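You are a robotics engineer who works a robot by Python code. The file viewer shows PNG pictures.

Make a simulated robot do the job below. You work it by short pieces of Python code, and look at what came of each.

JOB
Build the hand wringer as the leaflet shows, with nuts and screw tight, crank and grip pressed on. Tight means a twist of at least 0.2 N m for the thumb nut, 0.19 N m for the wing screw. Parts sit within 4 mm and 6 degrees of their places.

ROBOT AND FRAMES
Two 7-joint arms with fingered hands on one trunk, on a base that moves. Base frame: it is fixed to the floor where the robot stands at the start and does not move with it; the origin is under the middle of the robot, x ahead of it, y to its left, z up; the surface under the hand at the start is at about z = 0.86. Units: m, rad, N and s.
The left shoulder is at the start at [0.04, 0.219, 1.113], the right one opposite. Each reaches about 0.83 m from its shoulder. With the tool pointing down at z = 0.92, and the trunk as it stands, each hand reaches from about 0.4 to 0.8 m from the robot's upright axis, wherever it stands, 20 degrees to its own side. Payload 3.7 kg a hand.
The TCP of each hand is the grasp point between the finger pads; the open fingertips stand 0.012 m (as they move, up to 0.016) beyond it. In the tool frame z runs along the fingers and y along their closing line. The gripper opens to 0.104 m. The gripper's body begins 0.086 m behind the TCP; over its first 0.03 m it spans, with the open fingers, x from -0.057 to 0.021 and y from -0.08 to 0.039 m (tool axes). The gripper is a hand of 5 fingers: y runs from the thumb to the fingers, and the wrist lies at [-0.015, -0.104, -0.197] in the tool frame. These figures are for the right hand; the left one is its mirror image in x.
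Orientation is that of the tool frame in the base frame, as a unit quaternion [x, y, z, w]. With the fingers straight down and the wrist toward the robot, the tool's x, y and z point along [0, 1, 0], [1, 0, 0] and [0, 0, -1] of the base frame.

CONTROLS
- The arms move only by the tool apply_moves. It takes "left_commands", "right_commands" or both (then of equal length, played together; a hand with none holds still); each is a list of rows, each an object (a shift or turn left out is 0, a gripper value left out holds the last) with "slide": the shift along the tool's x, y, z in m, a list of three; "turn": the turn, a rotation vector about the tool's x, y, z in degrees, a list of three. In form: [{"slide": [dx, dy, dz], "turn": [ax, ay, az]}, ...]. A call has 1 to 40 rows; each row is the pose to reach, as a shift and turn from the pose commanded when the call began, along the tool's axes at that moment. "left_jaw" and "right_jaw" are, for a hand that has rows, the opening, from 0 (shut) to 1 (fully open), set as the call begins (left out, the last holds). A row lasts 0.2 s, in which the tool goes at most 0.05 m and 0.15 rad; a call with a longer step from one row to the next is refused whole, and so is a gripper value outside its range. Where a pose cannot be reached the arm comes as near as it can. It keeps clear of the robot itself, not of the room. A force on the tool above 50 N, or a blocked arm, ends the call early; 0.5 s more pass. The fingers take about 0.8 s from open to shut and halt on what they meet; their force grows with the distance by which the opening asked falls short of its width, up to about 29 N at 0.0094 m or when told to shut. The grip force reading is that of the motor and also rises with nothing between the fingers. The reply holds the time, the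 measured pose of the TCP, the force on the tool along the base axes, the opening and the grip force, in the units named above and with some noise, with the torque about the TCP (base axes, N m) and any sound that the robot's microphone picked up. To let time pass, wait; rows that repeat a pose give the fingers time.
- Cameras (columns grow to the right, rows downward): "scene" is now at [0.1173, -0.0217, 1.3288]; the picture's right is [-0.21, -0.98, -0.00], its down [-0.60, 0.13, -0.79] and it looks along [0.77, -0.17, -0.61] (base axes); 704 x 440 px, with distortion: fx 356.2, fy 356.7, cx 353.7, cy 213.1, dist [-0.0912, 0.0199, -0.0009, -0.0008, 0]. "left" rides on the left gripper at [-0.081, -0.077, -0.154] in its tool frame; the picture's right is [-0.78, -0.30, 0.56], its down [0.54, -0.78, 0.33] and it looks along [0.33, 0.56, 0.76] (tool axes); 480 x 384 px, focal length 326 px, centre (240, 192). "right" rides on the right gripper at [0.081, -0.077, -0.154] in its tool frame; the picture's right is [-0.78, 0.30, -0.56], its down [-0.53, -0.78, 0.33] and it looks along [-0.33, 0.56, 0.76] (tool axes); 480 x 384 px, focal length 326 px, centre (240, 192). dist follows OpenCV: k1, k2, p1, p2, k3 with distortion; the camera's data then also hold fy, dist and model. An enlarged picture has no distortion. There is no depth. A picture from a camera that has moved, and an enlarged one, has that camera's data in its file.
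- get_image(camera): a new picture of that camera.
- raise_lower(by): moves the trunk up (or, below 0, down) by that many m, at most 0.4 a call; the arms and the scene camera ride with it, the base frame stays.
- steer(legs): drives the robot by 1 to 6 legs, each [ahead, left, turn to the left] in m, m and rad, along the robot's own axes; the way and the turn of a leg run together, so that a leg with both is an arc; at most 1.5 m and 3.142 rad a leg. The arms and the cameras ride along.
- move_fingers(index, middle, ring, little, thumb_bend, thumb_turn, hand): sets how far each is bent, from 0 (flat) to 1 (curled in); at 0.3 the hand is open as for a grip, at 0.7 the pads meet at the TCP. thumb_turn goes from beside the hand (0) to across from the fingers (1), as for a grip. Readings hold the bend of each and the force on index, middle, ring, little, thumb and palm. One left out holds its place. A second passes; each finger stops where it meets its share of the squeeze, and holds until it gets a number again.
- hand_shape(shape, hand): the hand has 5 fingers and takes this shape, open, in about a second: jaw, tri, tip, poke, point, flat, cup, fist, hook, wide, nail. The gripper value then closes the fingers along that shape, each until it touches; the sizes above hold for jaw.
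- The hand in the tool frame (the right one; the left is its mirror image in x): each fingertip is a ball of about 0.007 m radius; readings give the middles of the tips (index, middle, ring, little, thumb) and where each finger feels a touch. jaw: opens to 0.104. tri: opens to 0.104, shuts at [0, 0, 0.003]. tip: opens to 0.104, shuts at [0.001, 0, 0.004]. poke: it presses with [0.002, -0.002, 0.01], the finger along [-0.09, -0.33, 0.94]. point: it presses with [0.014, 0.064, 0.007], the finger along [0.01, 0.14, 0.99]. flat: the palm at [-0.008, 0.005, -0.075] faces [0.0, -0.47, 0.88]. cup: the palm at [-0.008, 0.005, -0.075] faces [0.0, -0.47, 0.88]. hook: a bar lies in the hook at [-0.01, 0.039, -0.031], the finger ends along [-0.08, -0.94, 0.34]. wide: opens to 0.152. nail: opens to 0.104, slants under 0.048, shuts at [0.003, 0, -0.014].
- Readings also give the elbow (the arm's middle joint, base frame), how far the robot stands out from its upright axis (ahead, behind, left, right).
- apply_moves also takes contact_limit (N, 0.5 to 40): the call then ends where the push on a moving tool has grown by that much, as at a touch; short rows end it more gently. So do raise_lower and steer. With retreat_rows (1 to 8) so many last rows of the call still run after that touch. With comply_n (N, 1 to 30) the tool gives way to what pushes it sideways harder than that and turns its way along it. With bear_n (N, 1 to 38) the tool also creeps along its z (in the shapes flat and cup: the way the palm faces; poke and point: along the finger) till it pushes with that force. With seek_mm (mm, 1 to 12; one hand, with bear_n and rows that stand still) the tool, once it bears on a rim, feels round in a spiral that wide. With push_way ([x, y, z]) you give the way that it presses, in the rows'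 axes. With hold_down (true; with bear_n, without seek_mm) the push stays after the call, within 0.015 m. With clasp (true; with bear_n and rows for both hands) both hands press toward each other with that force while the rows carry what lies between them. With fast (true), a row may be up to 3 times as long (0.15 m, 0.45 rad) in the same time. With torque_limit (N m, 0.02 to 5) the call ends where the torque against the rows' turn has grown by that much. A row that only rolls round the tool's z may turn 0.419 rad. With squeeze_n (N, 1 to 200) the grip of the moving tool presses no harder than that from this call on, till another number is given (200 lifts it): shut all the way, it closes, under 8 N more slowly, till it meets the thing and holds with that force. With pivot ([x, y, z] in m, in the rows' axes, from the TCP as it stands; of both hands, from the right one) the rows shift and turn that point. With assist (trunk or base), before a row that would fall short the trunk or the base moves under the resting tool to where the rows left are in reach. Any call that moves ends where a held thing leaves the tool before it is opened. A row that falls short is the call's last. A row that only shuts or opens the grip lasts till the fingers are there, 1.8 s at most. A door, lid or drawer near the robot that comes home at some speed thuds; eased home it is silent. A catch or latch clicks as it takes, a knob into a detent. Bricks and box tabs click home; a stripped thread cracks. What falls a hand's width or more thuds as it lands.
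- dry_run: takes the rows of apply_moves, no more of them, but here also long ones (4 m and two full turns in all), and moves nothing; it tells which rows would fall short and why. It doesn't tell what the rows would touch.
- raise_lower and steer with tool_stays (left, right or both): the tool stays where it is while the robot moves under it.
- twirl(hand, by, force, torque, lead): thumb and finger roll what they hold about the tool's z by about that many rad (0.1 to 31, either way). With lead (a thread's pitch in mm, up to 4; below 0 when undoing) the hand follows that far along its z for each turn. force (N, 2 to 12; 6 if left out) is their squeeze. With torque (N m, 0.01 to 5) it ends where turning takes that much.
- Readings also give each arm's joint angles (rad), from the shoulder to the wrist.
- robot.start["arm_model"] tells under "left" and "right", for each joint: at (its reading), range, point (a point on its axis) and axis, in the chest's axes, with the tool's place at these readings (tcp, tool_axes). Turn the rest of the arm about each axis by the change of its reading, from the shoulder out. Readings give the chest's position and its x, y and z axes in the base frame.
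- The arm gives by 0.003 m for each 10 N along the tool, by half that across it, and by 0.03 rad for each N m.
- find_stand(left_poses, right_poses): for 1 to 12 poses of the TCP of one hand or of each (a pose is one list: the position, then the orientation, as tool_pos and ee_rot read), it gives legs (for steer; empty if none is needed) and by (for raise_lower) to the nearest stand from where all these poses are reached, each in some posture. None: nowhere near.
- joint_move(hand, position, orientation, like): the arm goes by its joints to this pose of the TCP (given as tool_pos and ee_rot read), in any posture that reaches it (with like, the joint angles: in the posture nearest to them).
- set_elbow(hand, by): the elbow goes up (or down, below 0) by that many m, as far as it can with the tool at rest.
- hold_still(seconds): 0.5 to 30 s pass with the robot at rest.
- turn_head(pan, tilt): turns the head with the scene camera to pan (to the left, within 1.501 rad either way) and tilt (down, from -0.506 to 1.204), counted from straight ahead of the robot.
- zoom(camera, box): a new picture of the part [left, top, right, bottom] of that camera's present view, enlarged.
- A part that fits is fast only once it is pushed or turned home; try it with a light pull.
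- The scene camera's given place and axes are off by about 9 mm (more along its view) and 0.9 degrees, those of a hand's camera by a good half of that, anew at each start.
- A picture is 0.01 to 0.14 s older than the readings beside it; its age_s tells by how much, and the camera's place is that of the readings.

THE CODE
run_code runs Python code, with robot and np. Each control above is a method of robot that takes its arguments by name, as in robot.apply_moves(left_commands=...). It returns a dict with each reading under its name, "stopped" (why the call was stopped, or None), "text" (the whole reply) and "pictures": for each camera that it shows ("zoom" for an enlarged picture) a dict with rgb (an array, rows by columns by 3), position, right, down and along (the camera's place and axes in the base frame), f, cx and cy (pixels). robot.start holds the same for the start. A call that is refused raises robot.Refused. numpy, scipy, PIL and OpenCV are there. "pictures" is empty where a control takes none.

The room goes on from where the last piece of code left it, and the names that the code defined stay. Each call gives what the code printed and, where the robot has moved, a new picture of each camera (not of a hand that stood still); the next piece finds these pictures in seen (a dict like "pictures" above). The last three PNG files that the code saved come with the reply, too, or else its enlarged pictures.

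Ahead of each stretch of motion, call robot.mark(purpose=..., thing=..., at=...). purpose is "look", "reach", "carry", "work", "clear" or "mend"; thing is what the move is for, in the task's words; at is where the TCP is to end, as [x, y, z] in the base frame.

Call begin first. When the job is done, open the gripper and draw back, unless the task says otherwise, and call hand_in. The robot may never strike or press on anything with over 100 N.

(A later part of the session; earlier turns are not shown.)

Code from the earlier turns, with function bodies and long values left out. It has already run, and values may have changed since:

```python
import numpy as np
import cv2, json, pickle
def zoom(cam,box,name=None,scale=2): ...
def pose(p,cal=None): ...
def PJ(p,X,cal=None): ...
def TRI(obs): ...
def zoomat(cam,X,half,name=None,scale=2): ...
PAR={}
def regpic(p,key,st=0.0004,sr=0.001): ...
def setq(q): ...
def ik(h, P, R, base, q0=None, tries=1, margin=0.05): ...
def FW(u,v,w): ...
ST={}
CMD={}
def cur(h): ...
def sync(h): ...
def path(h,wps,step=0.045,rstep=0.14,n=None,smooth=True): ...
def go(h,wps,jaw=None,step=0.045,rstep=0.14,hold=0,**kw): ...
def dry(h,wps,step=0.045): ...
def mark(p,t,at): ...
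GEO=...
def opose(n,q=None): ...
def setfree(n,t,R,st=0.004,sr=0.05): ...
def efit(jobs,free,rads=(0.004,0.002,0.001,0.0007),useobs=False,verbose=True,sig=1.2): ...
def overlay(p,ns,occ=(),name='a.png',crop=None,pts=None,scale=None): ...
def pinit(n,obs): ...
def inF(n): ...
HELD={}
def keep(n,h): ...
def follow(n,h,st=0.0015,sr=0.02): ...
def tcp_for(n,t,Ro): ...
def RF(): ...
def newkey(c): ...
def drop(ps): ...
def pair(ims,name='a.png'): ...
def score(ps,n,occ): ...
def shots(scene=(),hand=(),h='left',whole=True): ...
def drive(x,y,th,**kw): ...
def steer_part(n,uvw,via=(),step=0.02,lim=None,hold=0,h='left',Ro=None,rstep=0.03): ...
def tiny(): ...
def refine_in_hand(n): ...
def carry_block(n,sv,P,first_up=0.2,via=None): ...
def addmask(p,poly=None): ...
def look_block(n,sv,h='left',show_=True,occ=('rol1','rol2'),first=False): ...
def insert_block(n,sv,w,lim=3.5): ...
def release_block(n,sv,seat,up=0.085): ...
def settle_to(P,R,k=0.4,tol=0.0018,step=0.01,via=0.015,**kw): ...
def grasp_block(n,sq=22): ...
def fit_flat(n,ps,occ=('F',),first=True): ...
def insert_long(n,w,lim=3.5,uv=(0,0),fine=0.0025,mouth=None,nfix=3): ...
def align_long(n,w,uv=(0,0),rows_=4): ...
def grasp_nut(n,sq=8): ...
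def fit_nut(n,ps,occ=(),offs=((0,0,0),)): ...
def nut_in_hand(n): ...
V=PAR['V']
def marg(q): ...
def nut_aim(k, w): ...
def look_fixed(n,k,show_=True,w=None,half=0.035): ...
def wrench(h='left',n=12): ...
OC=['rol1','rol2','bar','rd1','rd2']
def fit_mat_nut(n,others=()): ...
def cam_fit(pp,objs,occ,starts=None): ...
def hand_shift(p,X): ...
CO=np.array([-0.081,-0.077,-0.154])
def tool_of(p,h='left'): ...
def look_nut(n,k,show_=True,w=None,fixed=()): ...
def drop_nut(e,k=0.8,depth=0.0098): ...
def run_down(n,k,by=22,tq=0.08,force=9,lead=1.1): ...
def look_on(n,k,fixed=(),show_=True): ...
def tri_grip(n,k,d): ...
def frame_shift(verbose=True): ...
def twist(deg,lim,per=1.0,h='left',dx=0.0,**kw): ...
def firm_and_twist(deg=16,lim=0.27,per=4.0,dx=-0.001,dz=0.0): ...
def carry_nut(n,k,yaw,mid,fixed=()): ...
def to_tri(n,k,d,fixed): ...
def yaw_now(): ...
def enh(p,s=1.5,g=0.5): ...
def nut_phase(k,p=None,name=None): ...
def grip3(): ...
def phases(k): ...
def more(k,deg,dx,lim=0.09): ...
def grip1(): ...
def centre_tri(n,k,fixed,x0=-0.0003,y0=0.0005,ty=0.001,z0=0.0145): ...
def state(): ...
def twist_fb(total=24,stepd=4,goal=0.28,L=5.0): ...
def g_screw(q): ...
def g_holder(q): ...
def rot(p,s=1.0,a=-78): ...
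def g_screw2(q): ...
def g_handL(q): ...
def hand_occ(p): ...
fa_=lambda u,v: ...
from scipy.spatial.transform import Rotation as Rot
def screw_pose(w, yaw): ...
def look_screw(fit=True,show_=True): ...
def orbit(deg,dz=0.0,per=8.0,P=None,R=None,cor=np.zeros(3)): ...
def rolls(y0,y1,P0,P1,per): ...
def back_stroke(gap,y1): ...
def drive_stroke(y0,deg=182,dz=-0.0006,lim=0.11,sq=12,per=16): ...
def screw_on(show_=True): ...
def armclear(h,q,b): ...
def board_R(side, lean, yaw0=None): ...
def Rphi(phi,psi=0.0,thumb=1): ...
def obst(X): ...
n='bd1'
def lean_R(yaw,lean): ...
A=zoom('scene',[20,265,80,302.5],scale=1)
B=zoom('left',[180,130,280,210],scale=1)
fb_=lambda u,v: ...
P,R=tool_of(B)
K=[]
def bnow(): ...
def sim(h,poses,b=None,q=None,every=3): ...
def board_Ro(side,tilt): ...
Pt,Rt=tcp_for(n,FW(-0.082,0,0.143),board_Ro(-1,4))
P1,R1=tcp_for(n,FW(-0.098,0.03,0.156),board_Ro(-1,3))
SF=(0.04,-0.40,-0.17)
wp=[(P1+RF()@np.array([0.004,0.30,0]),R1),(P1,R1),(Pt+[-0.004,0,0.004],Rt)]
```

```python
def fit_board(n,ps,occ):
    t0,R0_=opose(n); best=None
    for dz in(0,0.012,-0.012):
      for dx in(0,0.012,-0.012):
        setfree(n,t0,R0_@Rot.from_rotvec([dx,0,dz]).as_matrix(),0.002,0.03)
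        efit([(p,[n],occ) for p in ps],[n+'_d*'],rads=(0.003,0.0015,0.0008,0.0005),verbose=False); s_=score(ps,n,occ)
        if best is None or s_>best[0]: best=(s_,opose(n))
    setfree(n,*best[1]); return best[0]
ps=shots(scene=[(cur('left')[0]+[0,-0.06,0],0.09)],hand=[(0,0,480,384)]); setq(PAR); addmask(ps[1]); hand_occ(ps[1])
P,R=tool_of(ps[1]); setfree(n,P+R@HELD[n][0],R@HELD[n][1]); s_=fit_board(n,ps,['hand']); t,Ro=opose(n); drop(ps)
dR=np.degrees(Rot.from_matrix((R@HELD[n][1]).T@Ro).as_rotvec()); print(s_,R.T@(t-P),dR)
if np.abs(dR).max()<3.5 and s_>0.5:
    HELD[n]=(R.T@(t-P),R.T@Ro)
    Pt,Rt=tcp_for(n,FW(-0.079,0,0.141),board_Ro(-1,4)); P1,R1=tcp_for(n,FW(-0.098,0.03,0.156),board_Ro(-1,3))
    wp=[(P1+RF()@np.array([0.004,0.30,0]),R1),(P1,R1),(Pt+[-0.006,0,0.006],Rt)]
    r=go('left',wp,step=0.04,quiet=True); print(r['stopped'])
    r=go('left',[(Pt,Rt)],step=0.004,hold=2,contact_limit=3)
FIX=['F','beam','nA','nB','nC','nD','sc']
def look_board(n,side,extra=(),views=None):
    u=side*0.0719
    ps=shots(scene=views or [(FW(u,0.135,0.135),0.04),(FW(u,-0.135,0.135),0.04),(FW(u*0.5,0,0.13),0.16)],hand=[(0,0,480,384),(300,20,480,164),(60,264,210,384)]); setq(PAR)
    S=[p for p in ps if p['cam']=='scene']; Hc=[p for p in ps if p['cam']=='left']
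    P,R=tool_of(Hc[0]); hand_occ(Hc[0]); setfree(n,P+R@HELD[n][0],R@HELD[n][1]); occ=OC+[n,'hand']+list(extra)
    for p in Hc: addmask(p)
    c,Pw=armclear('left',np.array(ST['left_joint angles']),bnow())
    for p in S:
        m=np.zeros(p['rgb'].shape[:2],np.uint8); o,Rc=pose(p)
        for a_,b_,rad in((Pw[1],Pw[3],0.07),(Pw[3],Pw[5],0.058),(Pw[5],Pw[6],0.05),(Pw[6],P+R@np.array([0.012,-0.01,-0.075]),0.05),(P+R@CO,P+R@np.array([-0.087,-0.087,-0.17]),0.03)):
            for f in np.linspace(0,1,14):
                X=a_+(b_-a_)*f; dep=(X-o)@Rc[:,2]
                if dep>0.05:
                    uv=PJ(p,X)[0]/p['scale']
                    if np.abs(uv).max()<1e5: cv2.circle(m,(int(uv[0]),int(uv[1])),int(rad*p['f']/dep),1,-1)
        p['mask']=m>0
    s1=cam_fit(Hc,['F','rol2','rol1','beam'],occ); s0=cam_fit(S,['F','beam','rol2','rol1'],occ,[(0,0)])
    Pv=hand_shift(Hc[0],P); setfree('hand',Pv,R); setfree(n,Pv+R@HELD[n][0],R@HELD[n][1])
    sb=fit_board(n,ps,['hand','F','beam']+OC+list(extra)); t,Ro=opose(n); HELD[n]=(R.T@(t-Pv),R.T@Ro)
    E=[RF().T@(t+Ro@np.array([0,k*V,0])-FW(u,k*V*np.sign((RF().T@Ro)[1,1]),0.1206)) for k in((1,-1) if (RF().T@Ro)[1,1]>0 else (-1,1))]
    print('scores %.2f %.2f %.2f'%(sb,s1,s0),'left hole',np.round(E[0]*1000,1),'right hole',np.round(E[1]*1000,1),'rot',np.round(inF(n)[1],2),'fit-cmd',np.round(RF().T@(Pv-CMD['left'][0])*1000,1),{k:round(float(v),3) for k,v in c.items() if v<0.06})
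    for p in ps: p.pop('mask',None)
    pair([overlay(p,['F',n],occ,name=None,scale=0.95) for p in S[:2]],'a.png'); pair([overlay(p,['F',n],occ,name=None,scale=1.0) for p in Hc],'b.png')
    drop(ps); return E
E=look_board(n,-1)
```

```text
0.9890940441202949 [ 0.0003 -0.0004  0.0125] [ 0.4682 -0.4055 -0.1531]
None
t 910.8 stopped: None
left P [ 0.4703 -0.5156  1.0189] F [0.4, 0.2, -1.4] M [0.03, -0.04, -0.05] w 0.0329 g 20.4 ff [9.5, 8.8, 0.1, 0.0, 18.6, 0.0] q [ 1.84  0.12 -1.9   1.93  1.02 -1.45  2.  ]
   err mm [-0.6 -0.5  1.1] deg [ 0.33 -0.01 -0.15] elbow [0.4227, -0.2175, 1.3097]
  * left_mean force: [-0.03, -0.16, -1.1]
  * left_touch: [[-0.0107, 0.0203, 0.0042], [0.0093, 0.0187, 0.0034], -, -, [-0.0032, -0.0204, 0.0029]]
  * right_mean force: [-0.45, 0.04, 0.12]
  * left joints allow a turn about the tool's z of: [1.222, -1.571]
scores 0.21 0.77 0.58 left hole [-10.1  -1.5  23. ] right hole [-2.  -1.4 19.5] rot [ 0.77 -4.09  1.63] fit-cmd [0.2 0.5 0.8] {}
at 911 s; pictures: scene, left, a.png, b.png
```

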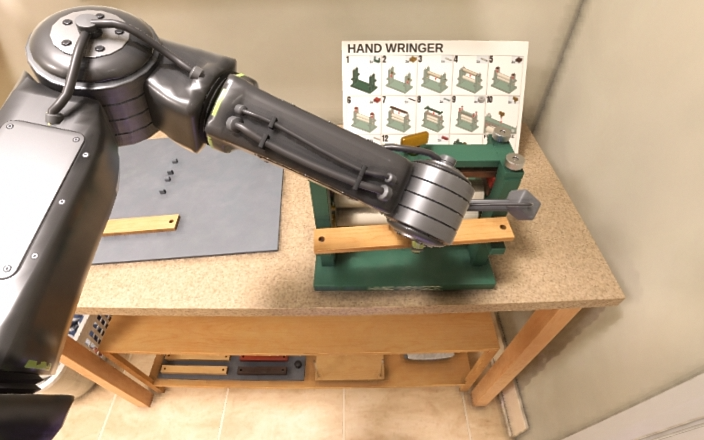

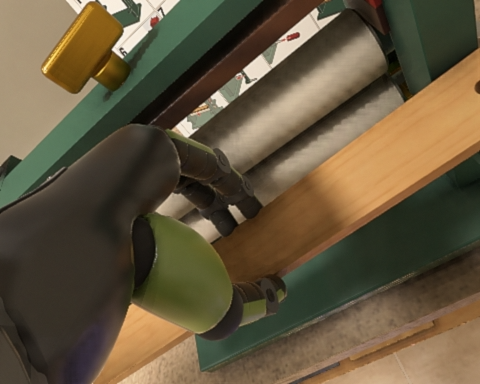

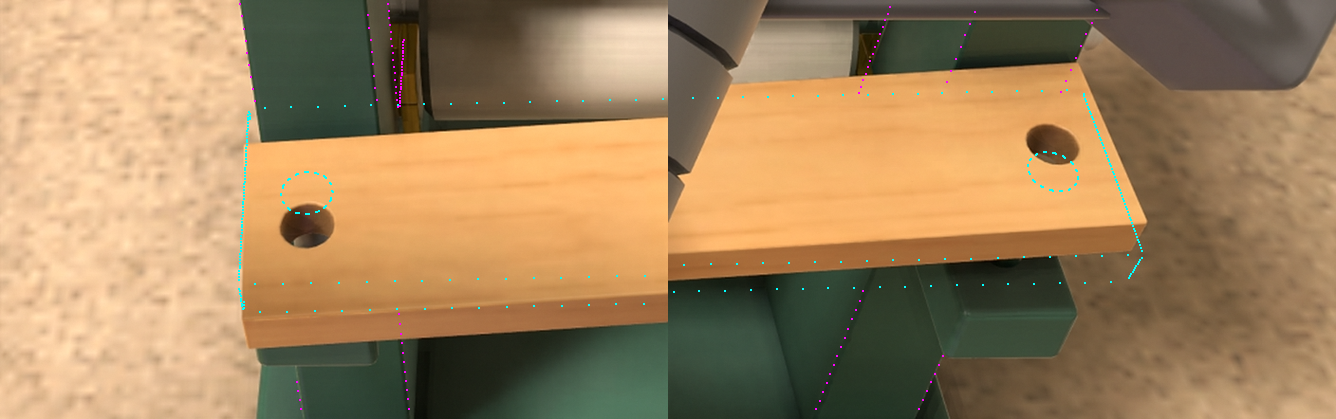

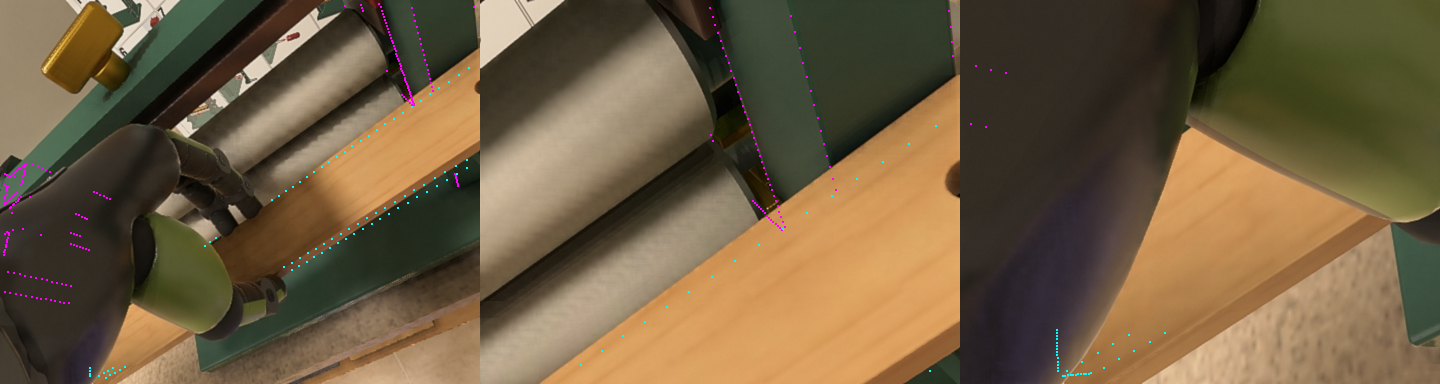

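```python
import inspect
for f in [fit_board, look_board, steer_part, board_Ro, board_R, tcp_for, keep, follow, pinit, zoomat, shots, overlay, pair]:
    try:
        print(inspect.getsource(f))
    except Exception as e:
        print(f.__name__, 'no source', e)
print(state())
```

```text
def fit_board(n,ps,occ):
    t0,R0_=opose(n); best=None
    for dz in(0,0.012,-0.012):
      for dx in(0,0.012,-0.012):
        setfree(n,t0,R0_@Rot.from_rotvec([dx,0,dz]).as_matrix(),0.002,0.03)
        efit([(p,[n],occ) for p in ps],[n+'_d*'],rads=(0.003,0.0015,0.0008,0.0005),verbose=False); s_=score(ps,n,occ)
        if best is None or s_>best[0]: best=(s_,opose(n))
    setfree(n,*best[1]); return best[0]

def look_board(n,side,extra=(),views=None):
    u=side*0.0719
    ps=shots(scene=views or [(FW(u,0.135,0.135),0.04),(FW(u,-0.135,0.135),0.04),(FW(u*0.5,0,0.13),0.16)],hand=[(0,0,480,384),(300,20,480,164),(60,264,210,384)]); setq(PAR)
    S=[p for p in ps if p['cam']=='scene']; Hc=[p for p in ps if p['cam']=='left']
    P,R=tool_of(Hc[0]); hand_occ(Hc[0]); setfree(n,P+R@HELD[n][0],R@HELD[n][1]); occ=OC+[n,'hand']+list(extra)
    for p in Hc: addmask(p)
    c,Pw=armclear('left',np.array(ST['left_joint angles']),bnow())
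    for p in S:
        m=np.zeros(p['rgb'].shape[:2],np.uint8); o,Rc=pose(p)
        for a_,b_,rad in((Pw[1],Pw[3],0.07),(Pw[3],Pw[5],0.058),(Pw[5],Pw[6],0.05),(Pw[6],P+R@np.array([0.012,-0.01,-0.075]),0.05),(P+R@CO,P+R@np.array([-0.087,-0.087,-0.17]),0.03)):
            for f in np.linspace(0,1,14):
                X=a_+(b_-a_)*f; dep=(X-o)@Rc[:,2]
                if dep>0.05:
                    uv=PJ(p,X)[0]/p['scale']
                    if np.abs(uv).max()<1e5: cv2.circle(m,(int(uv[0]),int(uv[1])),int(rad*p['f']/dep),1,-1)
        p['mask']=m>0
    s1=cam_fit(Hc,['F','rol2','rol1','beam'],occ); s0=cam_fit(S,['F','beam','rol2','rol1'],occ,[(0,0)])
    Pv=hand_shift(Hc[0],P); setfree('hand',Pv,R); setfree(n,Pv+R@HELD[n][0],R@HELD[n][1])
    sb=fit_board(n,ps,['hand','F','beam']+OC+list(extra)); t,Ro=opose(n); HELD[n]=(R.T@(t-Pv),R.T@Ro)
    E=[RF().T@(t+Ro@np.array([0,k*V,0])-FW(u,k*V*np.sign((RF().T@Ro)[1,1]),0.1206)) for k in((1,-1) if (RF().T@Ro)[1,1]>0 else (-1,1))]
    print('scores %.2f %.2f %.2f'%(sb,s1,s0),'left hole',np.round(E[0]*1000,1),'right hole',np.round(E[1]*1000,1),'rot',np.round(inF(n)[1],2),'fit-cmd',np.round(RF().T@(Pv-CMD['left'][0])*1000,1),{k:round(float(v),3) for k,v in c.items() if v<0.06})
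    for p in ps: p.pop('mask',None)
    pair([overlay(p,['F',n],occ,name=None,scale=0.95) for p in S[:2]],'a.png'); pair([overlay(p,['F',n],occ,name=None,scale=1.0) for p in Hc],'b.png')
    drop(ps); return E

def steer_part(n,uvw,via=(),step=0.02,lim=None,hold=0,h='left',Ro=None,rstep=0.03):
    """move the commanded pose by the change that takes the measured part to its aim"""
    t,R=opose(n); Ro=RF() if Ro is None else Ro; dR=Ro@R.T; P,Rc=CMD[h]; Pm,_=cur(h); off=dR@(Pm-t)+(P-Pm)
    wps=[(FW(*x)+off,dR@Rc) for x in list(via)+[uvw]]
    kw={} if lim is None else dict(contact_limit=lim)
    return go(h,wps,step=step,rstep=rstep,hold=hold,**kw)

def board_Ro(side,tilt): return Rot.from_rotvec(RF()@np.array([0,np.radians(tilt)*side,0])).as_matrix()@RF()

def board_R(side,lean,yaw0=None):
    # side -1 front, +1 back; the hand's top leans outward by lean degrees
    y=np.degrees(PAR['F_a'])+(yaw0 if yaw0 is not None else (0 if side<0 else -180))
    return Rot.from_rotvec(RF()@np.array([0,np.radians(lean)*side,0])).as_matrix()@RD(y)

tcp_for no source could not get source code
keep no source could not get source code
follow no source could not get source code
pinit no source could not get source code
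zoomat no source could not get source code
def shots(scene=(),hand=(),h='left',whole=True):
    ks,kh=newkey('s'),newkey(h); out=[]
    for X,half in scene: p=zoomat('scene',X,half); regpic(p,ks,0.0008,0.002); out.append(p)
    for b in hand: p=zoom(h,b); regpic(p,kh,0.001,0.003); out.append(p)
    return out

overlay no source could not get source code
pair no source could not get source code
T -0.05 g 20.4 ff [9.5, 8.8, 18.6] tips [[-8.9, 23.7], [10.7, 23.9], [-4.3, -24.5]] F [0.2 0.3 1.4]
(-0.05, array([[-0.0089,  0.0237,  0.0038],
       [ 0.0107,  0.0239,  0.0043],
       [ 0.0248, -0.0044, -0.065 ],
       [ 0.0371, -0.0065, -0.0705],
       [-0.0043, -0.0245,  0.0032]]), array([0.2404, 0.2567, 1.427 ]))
at 911 s; pictures: none, as the robot has not moved
```

```python
import subprocess
print(subprocess.run("grep -n -A14 -E '^def (pinit|zoomat|overlay|pair|keep|follow|tcp_for|efit|cam_fit|setfree|opose|inF|score|hand_shift|tool_of|go|drop_nut|nudge|settle_to)\\(' lib*.py | cut -c1-260",shell=True,capture_output=True,text=True).stdout[:14000])
u=-0.0719
a=zoomat('scene',FW(u,0.135,0.135),0.04); b=zoomat('scene',FW(u,-0.135,0.135),0.04); c=zoomat('scene',FW(u*0.5,0,0.13),0.2)
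print(a['rgb'].shape)
```

```text
lib1.py:57:def zoomat(cam,X,half,name=None,scale=2):
lib1.py-58-    p=pic(cam); q=PJ(p,np.array(X))[0]; o,R=pose(p); dist=((np.array(X)-o)@R)[2]
lib1.py-59-    h=half*p['f']/dist; H,W=p['rgb'].shape[:2]; w=h*W/H
lib1.py-60-    box=[max(0,q[0]-w),max(0,q[1]-h),min(W,q[0]+w),min(H,q[1]+h)]
lib1.py-61-    return zoom(cam,box,name,scale)
--
lib4.py:45:def go(h,wps,jaw=None,step=0.045,rstep=0.14,hold=0,**kw):
lib4.py-46-    ps=path(h,wps,step,rstep); ps+= [ps[-1]]*hold
lib4.py-47-    return run(h,ps,jaw,**kw)
lib4.py-48-def dry(h,wps,step=0.045):
lib4.py-49-    print(robot.dry_run(**{h+'_commands':rows(h,path(h,wps,step))})['text'])
lib4.py-50-def mark(p,t,at): robot.mark(purpose=p,thing=t,at=[float(x) for x in at])
lib4.py-51-def tips(h):
lib4.py-52-    P,R=cur(h); return P+np.array(ST[h+'_fingertips'])@R.T
--
lib5.py:104:def opose(n,q=None):
lib5.py-105-    q=q or PAR
lib5.py-106-    if n in FREEPOSE:
lib5.py-107-        t,R=FREEPOSE[n]; d=[q['%s_d%d'%(n,i)] for i in range(6)]
lib5.py-108-        return t+np.array(d[:3]), Rot.from_rotvec(d[3:]).as_matrix()@R
lib5.py-109-    z=q['zt'] if n=='F' else q['zm']+(q['rR']+q['rz'] if n[:3]=='rol' else 0)
lib5.py-110-    return np.array([q[n+'_x'],q[n+'_y'],z]),Rz(q[n+'_a'])
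lib5.py:111:def setfree(n,t,R,st=0.004,sr=0.05):
lib5.py-112-    FREEPOSE[n]=(np.array(t,float),np.array(R))
lib5.py-113-    st=np.ones(3)*st; sr=np.ones(3)*sr
lib5.py-114-    for i in range(6): par('%s_d%d'%(n,i),0.,st[i] if i<3 else sr[i-3])
lib5.py-115-def wedges(p,n,q,g=None):
lib5.py-116-    t,R=opose(n,q); o,_=pose(p); g=g or GEO[n](q); return g.edges(R.T@(o-t))@R.T+t
lib5.py-117-def samples(p,n,occ,spacing=7):
lib5.py-118-    E=wedges(p,n,PAR); s=p['scale']; o,Rc=pose(p); Hh,Ww=p['rgb'].shape[:2]
lib5.py-119-    A=PJ(p,E[:,0])/s;B=PJ(p,E[:,1])/s; idx=[];fr=[]
lib5.py-120-    for i in range(len(E)):
lib5.py-121-        if ((E[i]-o)@Rc[:,2]).min()<0.03: continue
lib5.py-122-        L=np.linalg.norm(A[i]-B[i])
lib5.py-123-        if L<2.5: continue
lib5.py-124-        k=int(min(60,max(1,L//spacing))); m=min(0.3,3/L); idx+=[i]*k; fr+=list(m+(1-2*m)*(np.arange(k)+0.5)/k)
lib5.py-125-    if not idx: return np.zeros(0,int),np.zeros(0)
--
lib5.py:148:def efit(jobs,free,rads=(0.004,0.002,0.001,0.0007),useobs=False,verbose=True,sig=1.2):
lib5.py-149-    """jobs: (picture,[objects],[occluders]); free: list of names or prefixes ending in *"""
lib5.py-150-    names=[n for n in PAR if any(n==f or (f.endswith('*') and n.startswith(f[:-1])) for f in free)]
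lib5.py-151-    groups={}
lib5.py-152-    if useobs:
lib5.py-153-        for o in OBS: groups.setdefault(id(o[0]),[]).append(o)
lib5.py-154-    for rm in rads:
lib5.py-155-        setq(PAR); M=[m for p,ns,occ in jobs for n in ns for m in [match(p,n,list(ns)+list(occ),rm)] if m is not None and len(m['idx'])]
lib5.py-156-        def res(q):
lib5.py-157-            setq(q); out=[]; gs={}
lib5.py-158-            for m in M:
lib5.py-159-                if m['n'] not in gs: gs[m['n']]=GEO[m['n']](q)
lib5.py-160-                E=wedges(m['p'],m['n'],q,gs[m['n']]); X=E[m['idx'],0]+(E[m['idx'],1]-E[m['idx'],0])*m['fr'][:,None]
lib5.py-161-                out.append(((PJ(m['p'],X)/m['p']['scale']-m['uv'])*m['N']).sum(1))
lib5.py-162-            ex=[np.zeros(0)]
--
lib5.py:180:def overlay(p,ns,occ=(),name='a.png',crop=None,pts=None,scale=None):
lib5.py-181-    s=scale or p['scale']; im=Image.fromarray(np.asarray(p['rgb']).astype('uint8')); im=im.resize((int(im.width*s),int(im.height*s)),Image.LANCZOS); d=ImageDraw.Draw(im)
lib5.py-182-    for n in ns:
lib5.py-183-        idx,fr=samples(p,n,list(ns)+list(occ),3); E=wedges(p,n,PAR)
lib5.py-184-        if len(idx)==0: continue
lib5.py-185-        for u in PJ(p,E[idx,0]+(E[idx,1]-E[idx,0])*fr[:,None])*s/p['scale']: d.rectangle([u[0]-1,u[1]-1,u[0],u[1]],fill=(255,0,255) if n=='F' else (0,255,255))
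lib5.py-186-    if pts is not None:
lib5.py-187-        for u in PJ(p,np.array(pts))*s/p['scale']: d.line([(u[0]-6,u[1]),(u[0]+6,u[1])],fill=(255,255,0)); d.line([(u[0],u[1]-6),(u[0],u[1]+6)],fill=(255,255,0))
lib5.py-188-    if crop: im=im.crop(crop)
lib5.py-189-    if name: im.save(name)
lib5.py-190-    return im
--
lib6.py:2:def pinit(n,obs):
lib6.py-3-    """obs: list of (picture,{expr:uv})"""
lib6.py-4-    names=['%s_d%d'%(n,i) for i in range(6)]
lib6.py-5-    def res(x):
lib6.py-6-        q=dict(PAR);q.update(zip(names,x)); t,R=opose(n,q); out=[]
lib6.py-7-        for p,d in obs:
lib6.py-8-            X=np.array([eval(e,{},q) for e in d],float)@R.T+t; out.append(((PJ(p,X)-np.array(list(d.values())))/2).ravel())
lib6.py-9-        return np.concatenate(out+[np.array(x)/np.array([0.01]*3+[0.2]*3)])
lib6.py-10-    r=least_squares(res,[PAR[k] for k in names],x_scale=0.001); PAR.update(zip(names,r.x)); print('pinit',np.round(r.fun[:-6]*2,1))
lib6.py-11-    t,R=opose(n); setfree(n,t,R,0.003,0.05)
lib6.py:12:def inF(n):
lib6.py-13-    t,R=opose(n); tf,Rf=opose('F'); return Rf.T@(t-tf), np.degrees(Rot.from_matrix(Rf.T@R).as_rotvec())
lib6.py-14-HELD={}
lib6.py:15:def keep(n,h):
lib6.py-16-    P,R=cur(h); t,Ro=opose(n); HELD[n]=(R.T@(t-P),R.T@Ro)
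lib6.py:17:def follow(n,h,st=0.0015,sr=0.02):
lib6.py-18-    P,R=cur(h); setfree(n,P+R@HELD[n][0],R@HELD[n][1],st,sr)
lib6.py:19:def tcp_for(n,t,Ro):
lib6.py-20-    R=Ro@HELD[n][1].T; return np.array(t)-R@HELD[n][0],R
lib6.py-21-def RF(): return Rz(PAR['F_a'])
lib6.py-22-KEY=[10]
lib6.py-23-def newkey(c):
lib6.py-24-    KEY[0]+=1; return c[0]+str(KEY[0])
lib6.py-25-def shots(scene=(),hand=(),h='left',whole=True):
lib6.py-26-    """scene: list of (X,half); hand: list of boxes. Returns pictures, registered for a pose correction each."""
lib6.py-27-    ks,kh=newkey('s'),newkey(h); out=[]
lib6.py-28-    for X,half in scene: p=zoomat('scene',X,half); regpic(p,ks,0.0006,0.0015); out.append(p)
lib6.py-29-    for b in hand: p=zoom(h,b); regpic(p,kh,0.0006,0.0015); out.append(p)
lib6.py-30-    return out
lib6.py-31-def dps(ps): return list({'dp_%s_*'%p['key'] for p in ps})
lib6.py-32-def drop(ps):
lib6.py-33-    for k in {p['key'] for p in ps}:
--
lib6.py:36:def pair(ims,name='a.png'):
lib6.py-37-    im=Image.new('RGB',(sum(i.width for i in ims),max(i.height for i in ims))); x=0
lib6.py-38-    for i in ims: im.paste(i,(x,0)); x+=i.width
lib6.py-39-    im.save(name)

(442, 704, 3)
at 911 s; pictures: 1491_zoom.png, 1493_zoom.png, 1495_zoom.png
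```

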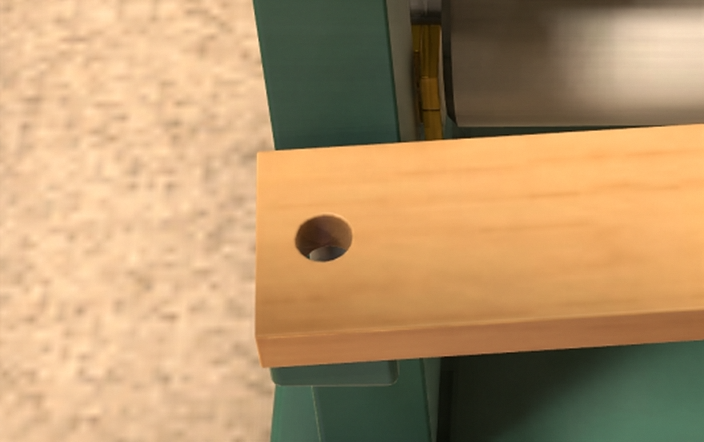

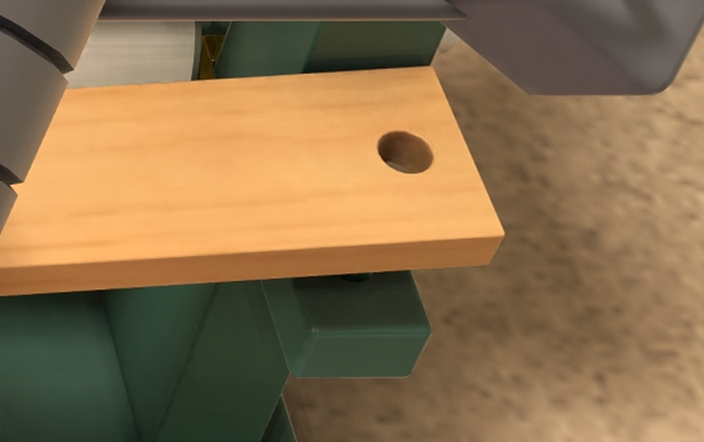

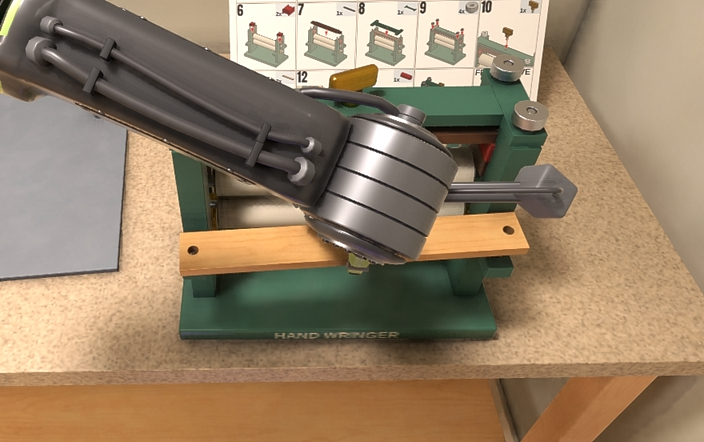

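```python
print({k:round(v,4) for k,v in PAR.items() if k.startswith('b') and not k.startswith('beam') and '_d' not in k})
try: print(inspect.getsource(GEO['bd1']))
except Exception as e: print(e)
print(n, inF(n), HELD[n][0], np.degrees(Rot.from_matrix(HELD[n][1]).as_rotvec()))
print(a['scale'])
h0=zoom('left',(0,0,480,384)); h1=zoom('left',(300,20,480,164)); h2=zoom('left',(60,264,210,384))
print(h0['rgb'].shape,h1['rgb'].shape)
```

```text
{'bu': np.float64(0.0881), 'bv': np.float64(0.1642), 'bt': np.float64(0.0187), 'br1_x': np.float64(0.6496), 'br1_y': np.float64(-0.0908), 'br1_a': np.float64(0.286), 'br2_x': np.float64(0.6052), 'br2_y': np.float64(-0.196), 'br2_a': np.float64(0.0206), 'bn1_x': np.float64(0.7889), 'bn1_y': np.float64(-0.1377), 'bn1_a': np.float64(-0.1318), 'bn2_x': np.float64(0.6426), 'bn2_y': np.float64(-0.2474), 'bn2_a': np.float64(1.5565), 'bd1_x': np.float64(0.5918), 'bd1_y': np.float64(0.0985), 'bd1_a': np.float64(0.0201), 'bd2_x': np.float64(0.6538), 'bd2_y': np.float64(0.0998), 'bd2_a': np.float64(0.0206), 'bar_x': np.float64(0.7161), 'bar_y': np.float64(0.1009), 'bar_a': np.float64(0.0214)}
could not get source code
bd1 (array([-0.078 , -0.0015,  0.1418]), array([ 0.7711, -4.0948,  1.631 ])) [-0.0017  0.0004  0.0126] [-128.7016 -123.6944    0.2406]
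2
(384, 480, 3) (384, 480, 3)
at 911 s; pictures: 1496_zoom.png, 1497_zoom.png, 1498_zoom.png
```

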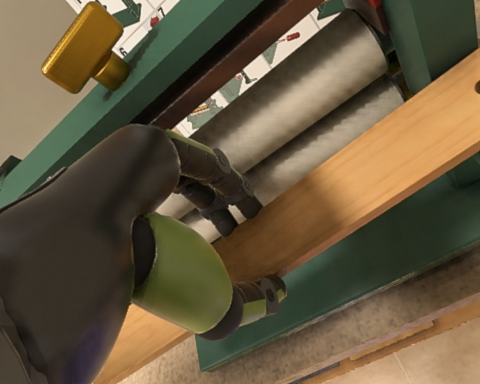

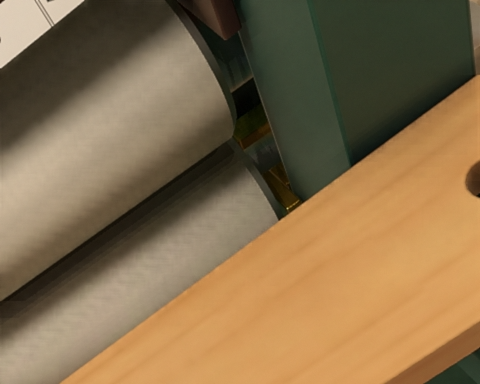

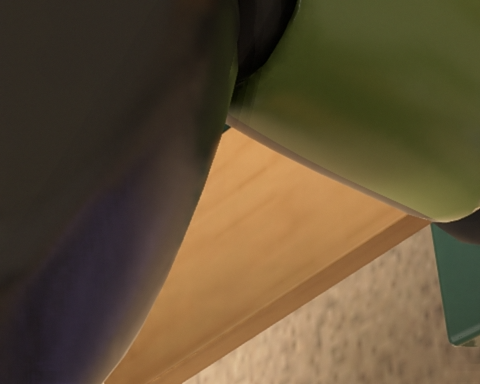

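```python
g=GEO['bd1'](PAR); E_=g.edges(np.array([-0.3,0,0.3])); print(np.round(E_.reshape(-1,3).min(0),4),np.round(E_.reshape(-1,3).max(0),4))
ks=newkey('s'); regpic(a,ks,0.0008,0.002); regpic(b,ks,0.0008,0.002); regpic(c,ks,0.0008,0.002); setq(PAR)
t0,R0_=opose(n); setfree(n,t0,R0_,0.01,0.2)
pinit(n,[(a,{'[0,0.14,0.0093]':(647,475),'[0.02,0.1515,0.0093]':(514,306),'[-0.02,0.1515,0.0093]':(512,674),'[-0.02,0.1515,0]':(524,734)}),
         (b,{'[0,-0.14,0.0093]':(810,304),'[0.02,-0.1515,0.0093]':(866,132),'[-0.02,-0.1515,0.0093]':(1008,470),'[-0.02,-0.1515,0]':(978,528)})])
print(inF(n))
P,R=tool_of(h0); t,Ro=opose(n); HELD[n]=(R.T@(t-P),R.T@Ro); print(HELD[n][0])
drop([a,b,c])
E=look_board(n,-1)
print(HELD[n][0], inF(n))
```

```text
[-0.02   -0.1516  0.    ] [0.02   0.1516 0.0093]
pinit [-1.7  1.5  4.1 -2.  -1.3  0.3 -0.8  0.3  2.2  0.1 -3.4 -0.8  1.7 -0.4 -0.8  0.9]
(array([-0.0789, -0.0016,  0.142 ]), array([-0.7225, -2.8333,  3.46  ]))
[-0.0013  0.0007  0.0118]
scores 0.86 0.84 0.60 left hole [-16.4  -1.8  20.6] right hole [ 2.  -1.2 22.8] rot [-0.33 -3.41  3.78] fit-cmd [0.2 0.5 0.8] {}
[-0.0018 -0.0006  0.012 ] (array([-0.0791, -0.0015,  0.1423]), array([-0.332 , -3.4099,  3.7755]))
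at 911 s; pictures: a.png, b.png
```

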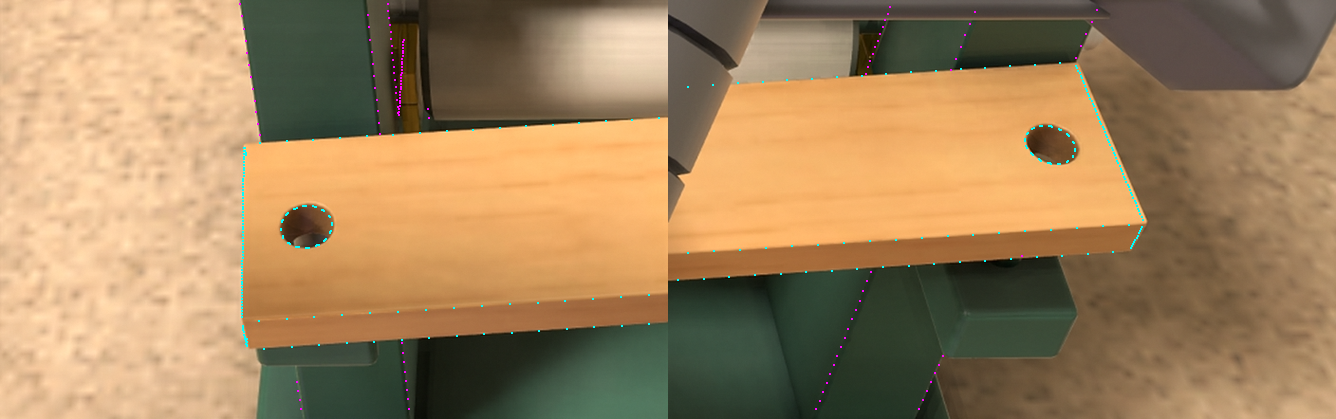

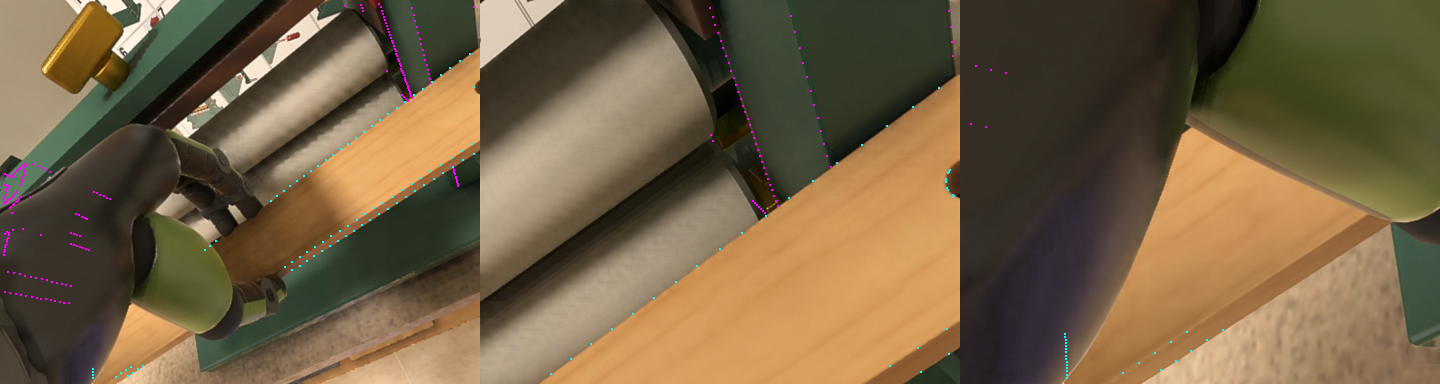

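```python
mark('carry','board',FW(-0.0725,0,0.148))
r=steer_part(n,(-0.0725,0,0.1365),step=0.006,lim=4,hold=1,Ro=board_Ro(-1,3.5),rstep=0.02)
state(); E=look_board(n,-1); print(HELD[n][0])
```

```text
t 912.0 stopped: None
left P [ 0.4793 -0.5127  1.0105] F [0.1, -0.3, -0.3] M [-0.02, 0.0, 0.0] w 0.0329 g 19.9 ff [9.8, 8.7, 0.0, 0.0, 18.5, 0.0] q [ 1.83  0.15 -1.92  1.93  0.98 -1.39  1.94]
   err mm [ 1.7  1.4 -1.5] deg [0.07 0.23 0.05] elbow [0.4227, -0.212, 1.305]
  * left_touch: [[-0.0102, 0.0203, 0.004], [0.01, 0.0191, 0.0028], -, -, [-0.0038, -0.0205, 0.0034]]
  * left joints allow a turn about the tool's z of: [1.047, -1.571]
T 0.00 g 19.9 ff [9.8, 8.7, 18.5] tips [[-8.9, 23.7], [10.7, 23.9], [-4.3, -24.5]] F [-0.3  0.1  0.3]
scores 0.94 0.80 0.60 left hole [-1.9  0.5 14.9] right hole [ 2.2  0.5 14.6] rot [ 0.09 -3.48  0.84] fit-cmd [ 1.3  0.8 -0.6] {}
[-0.0016 -0.0009  0.0116]
at 912 s; pictures: scene, left, a.png, b.png
```

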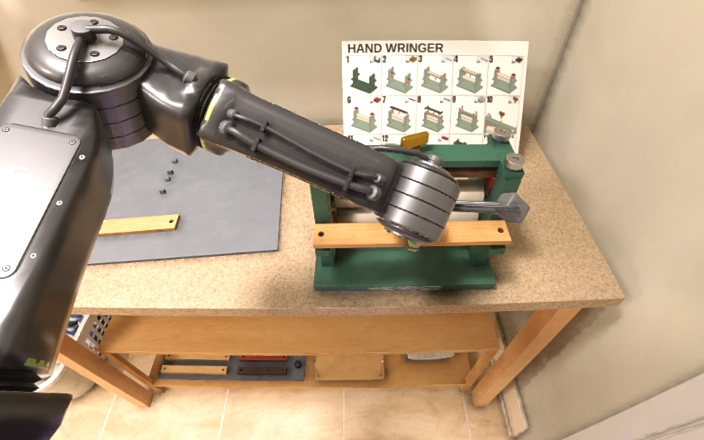

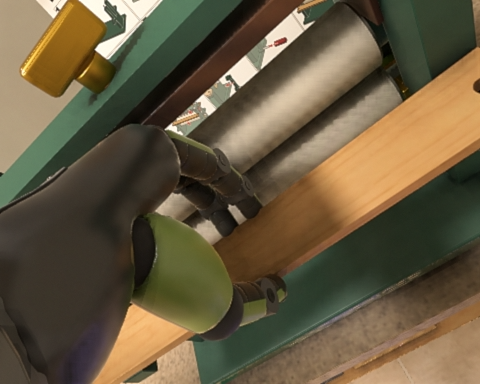

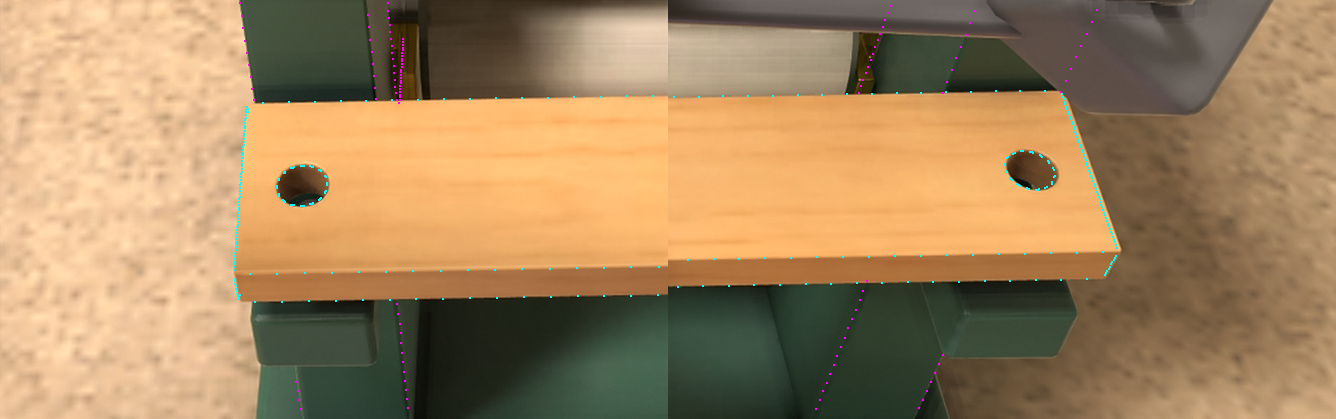

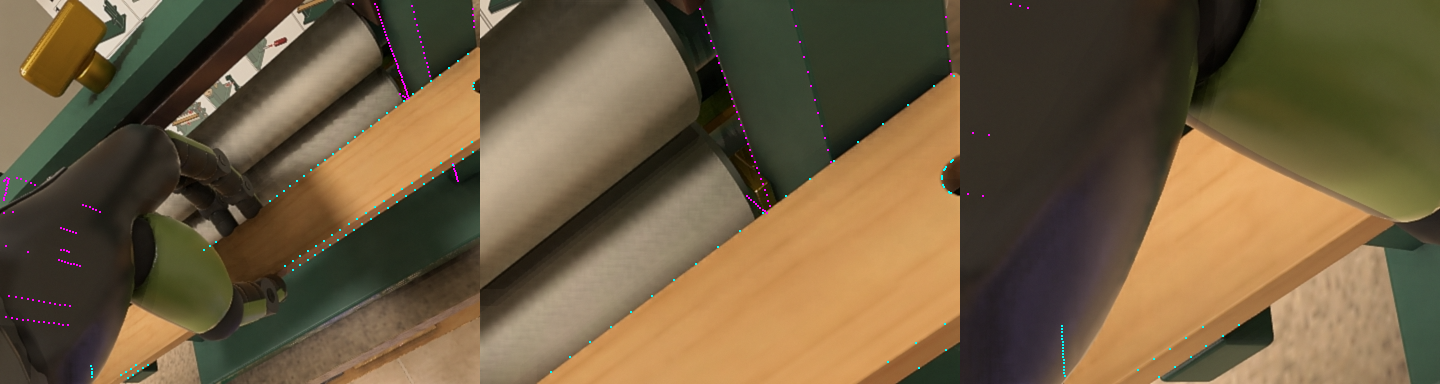

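```python
r=steer_part(n,(-0.0719,0,0.1345),step=0.003,lim=4,hold=1,Ro=board_Ro(-1,3.5),rstep=0.01)
state(); E=look_board(n,-1); print(HELD[n][0])
```

```text
t 912.8 stopped: None
left P [ 0.479  -0.5132  1.0103] F [-0.2, 0.2, -0.9] M [-0.05, 0.01, -0.01] w 0.0329 g 20.3 ff [9.8, 8.7, 0.0, 0.0, 18.7, 0.1] q [ 1.83  0.15 -1.92  1.93  0.98 -1.38  1.92]
   err mm [ 1.5  1.3 -0.8] deg [0.32 0.23 0.17] elbow [0.4224, -0.211, 1.3018]
  * left_touch: [[-0.0091, 0.0202, 0.0047], [0.0097, 0.0185, 0.0034], -, -, [-0.003, -0.0197, 0.0033]]
  * left joints allow a turn about the tool's z of: [1.047, -1.571]
T -0.01 g 20.3 ff [9.8, 8.7, 18.7] tips [[-8.9, 23.7], [10.7, 23.9], [-4.3, -24.5]] F [ 0.2 -0.3  0.9]
scores 0.95 0.82 0.60 left hole [-0.7 -0.  15.3] right hole [-0.3 -0.  14.8] rot [ 0.11 -3.39  0.09] fit-cmd [0.9 0.9 0. ] {}
[-0.0018 -0.0009  0.0111]
at 913 s; pictures: scene, a.png, b.png
```

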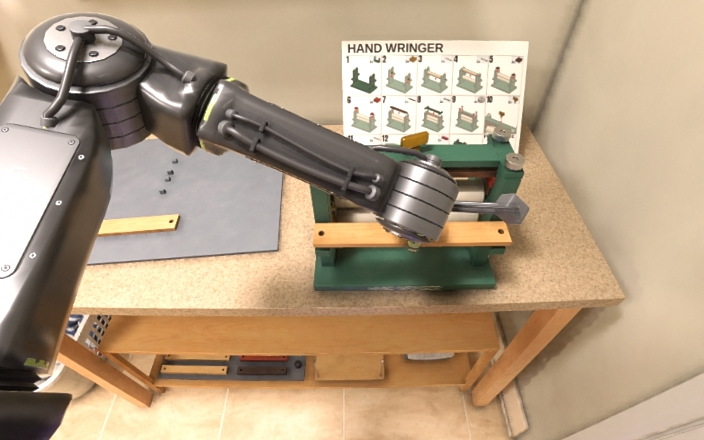

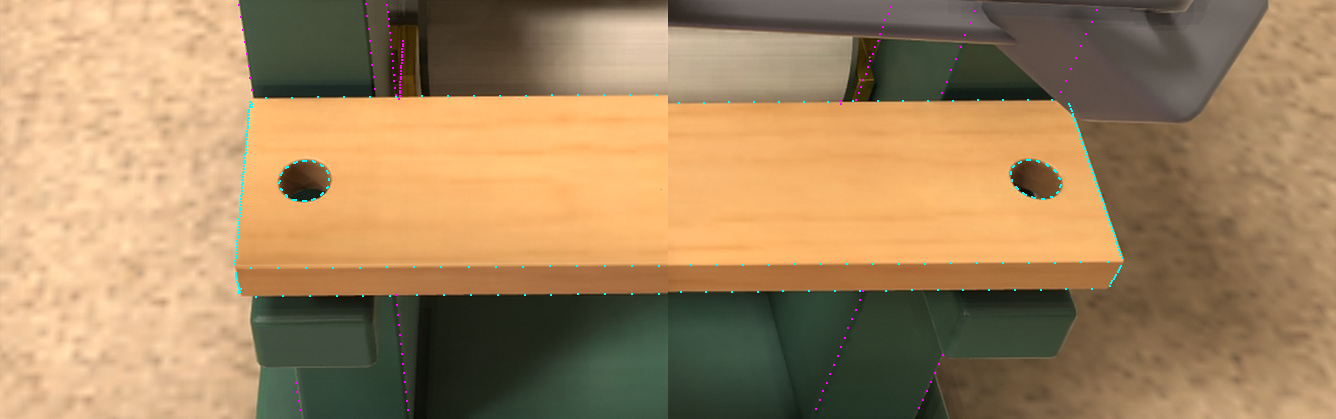

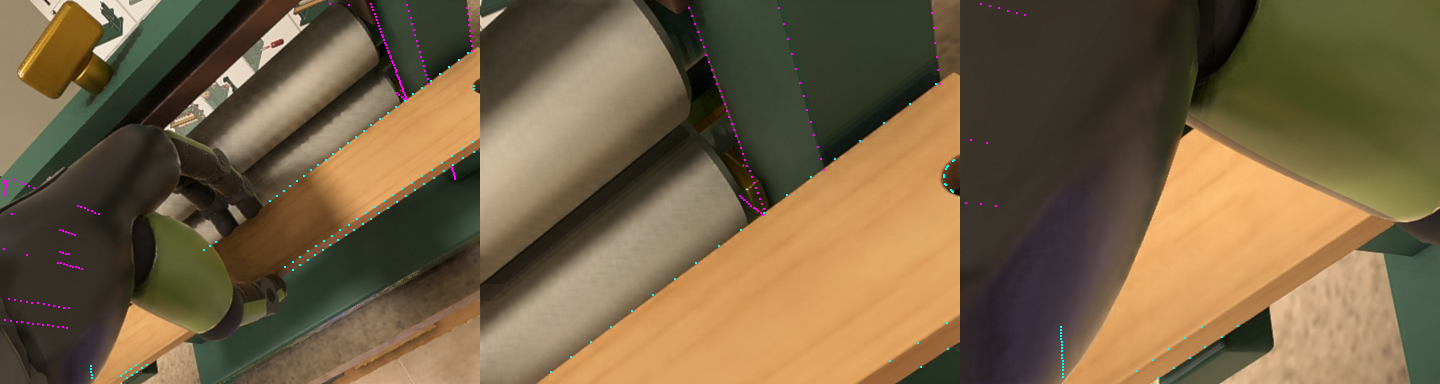

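```python
mark('carry','board',FW(-0.0719,0,0.133))
r=steer_part(n,(-0.0717,0,0.1208),via=[(-0.0716,0,0.1325)],step=0.002,lim=2.5,hold=1,Ro=board_Ro(-1,2.5),rstep=0.01)
state(); E=look_board(n,-1); print(HELD[n][0])
```

```text
t 914.4 stopped: stopped in row 5 (left hand): the force on the tool changed by as much as was asked; the commanded pose now lies on the row's line, as far along as the tool got
left P [ 0.4788 -0.5148  1.0034] F [0.0, 0.2, -2.9] M [0.0, -0.03, 0.06] w 0.0328 g 19.6 ff [9.8, 10.2, 0.1, 0.1, 19.1, 0.0] q [ 1.82  0.15 -1.93  1.92  0.97 -1.38  1.92]
   err mm [ 0.5 -0.2  7.1] deg [ 0.32 -0.26  0.17] elbow [0.4219, -0.2103, 1.2985]
  * left_touch: [[-0.0095, 0.0201, 0.0037], [0.0098, 0.0174, 0.0034], -, -, [-0.0039, -0.0197, 0.003]]
  * left joints allow a turn about the tool's z of: [1.047, -1.571]
  * stopped in row 5 (left hand): the force on the tool changed by as much as was asked; the commanded pose now lies on the row's line, as far along as the tool got
T 0.06 g 19.6 ff [9.8, 10.2, 19.1] tips [[-8.9, 23.7], [10.7, 23.9], [-4.3, -24.5]] F [ 0.2 -0.3  2.9]
scores 0.94 0.82 0.62 left hole [-0.7 -0.4  8.8] right hole [ 0.7 -0.4  7.6] rot [ 0.25 -3.11  0.27] fit-cmd [0.4 0.6 1.4] {}
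[-0.0017 -0.0012  0.0116]
at 914 s; pictures: scene, left, a.png, b.png
```

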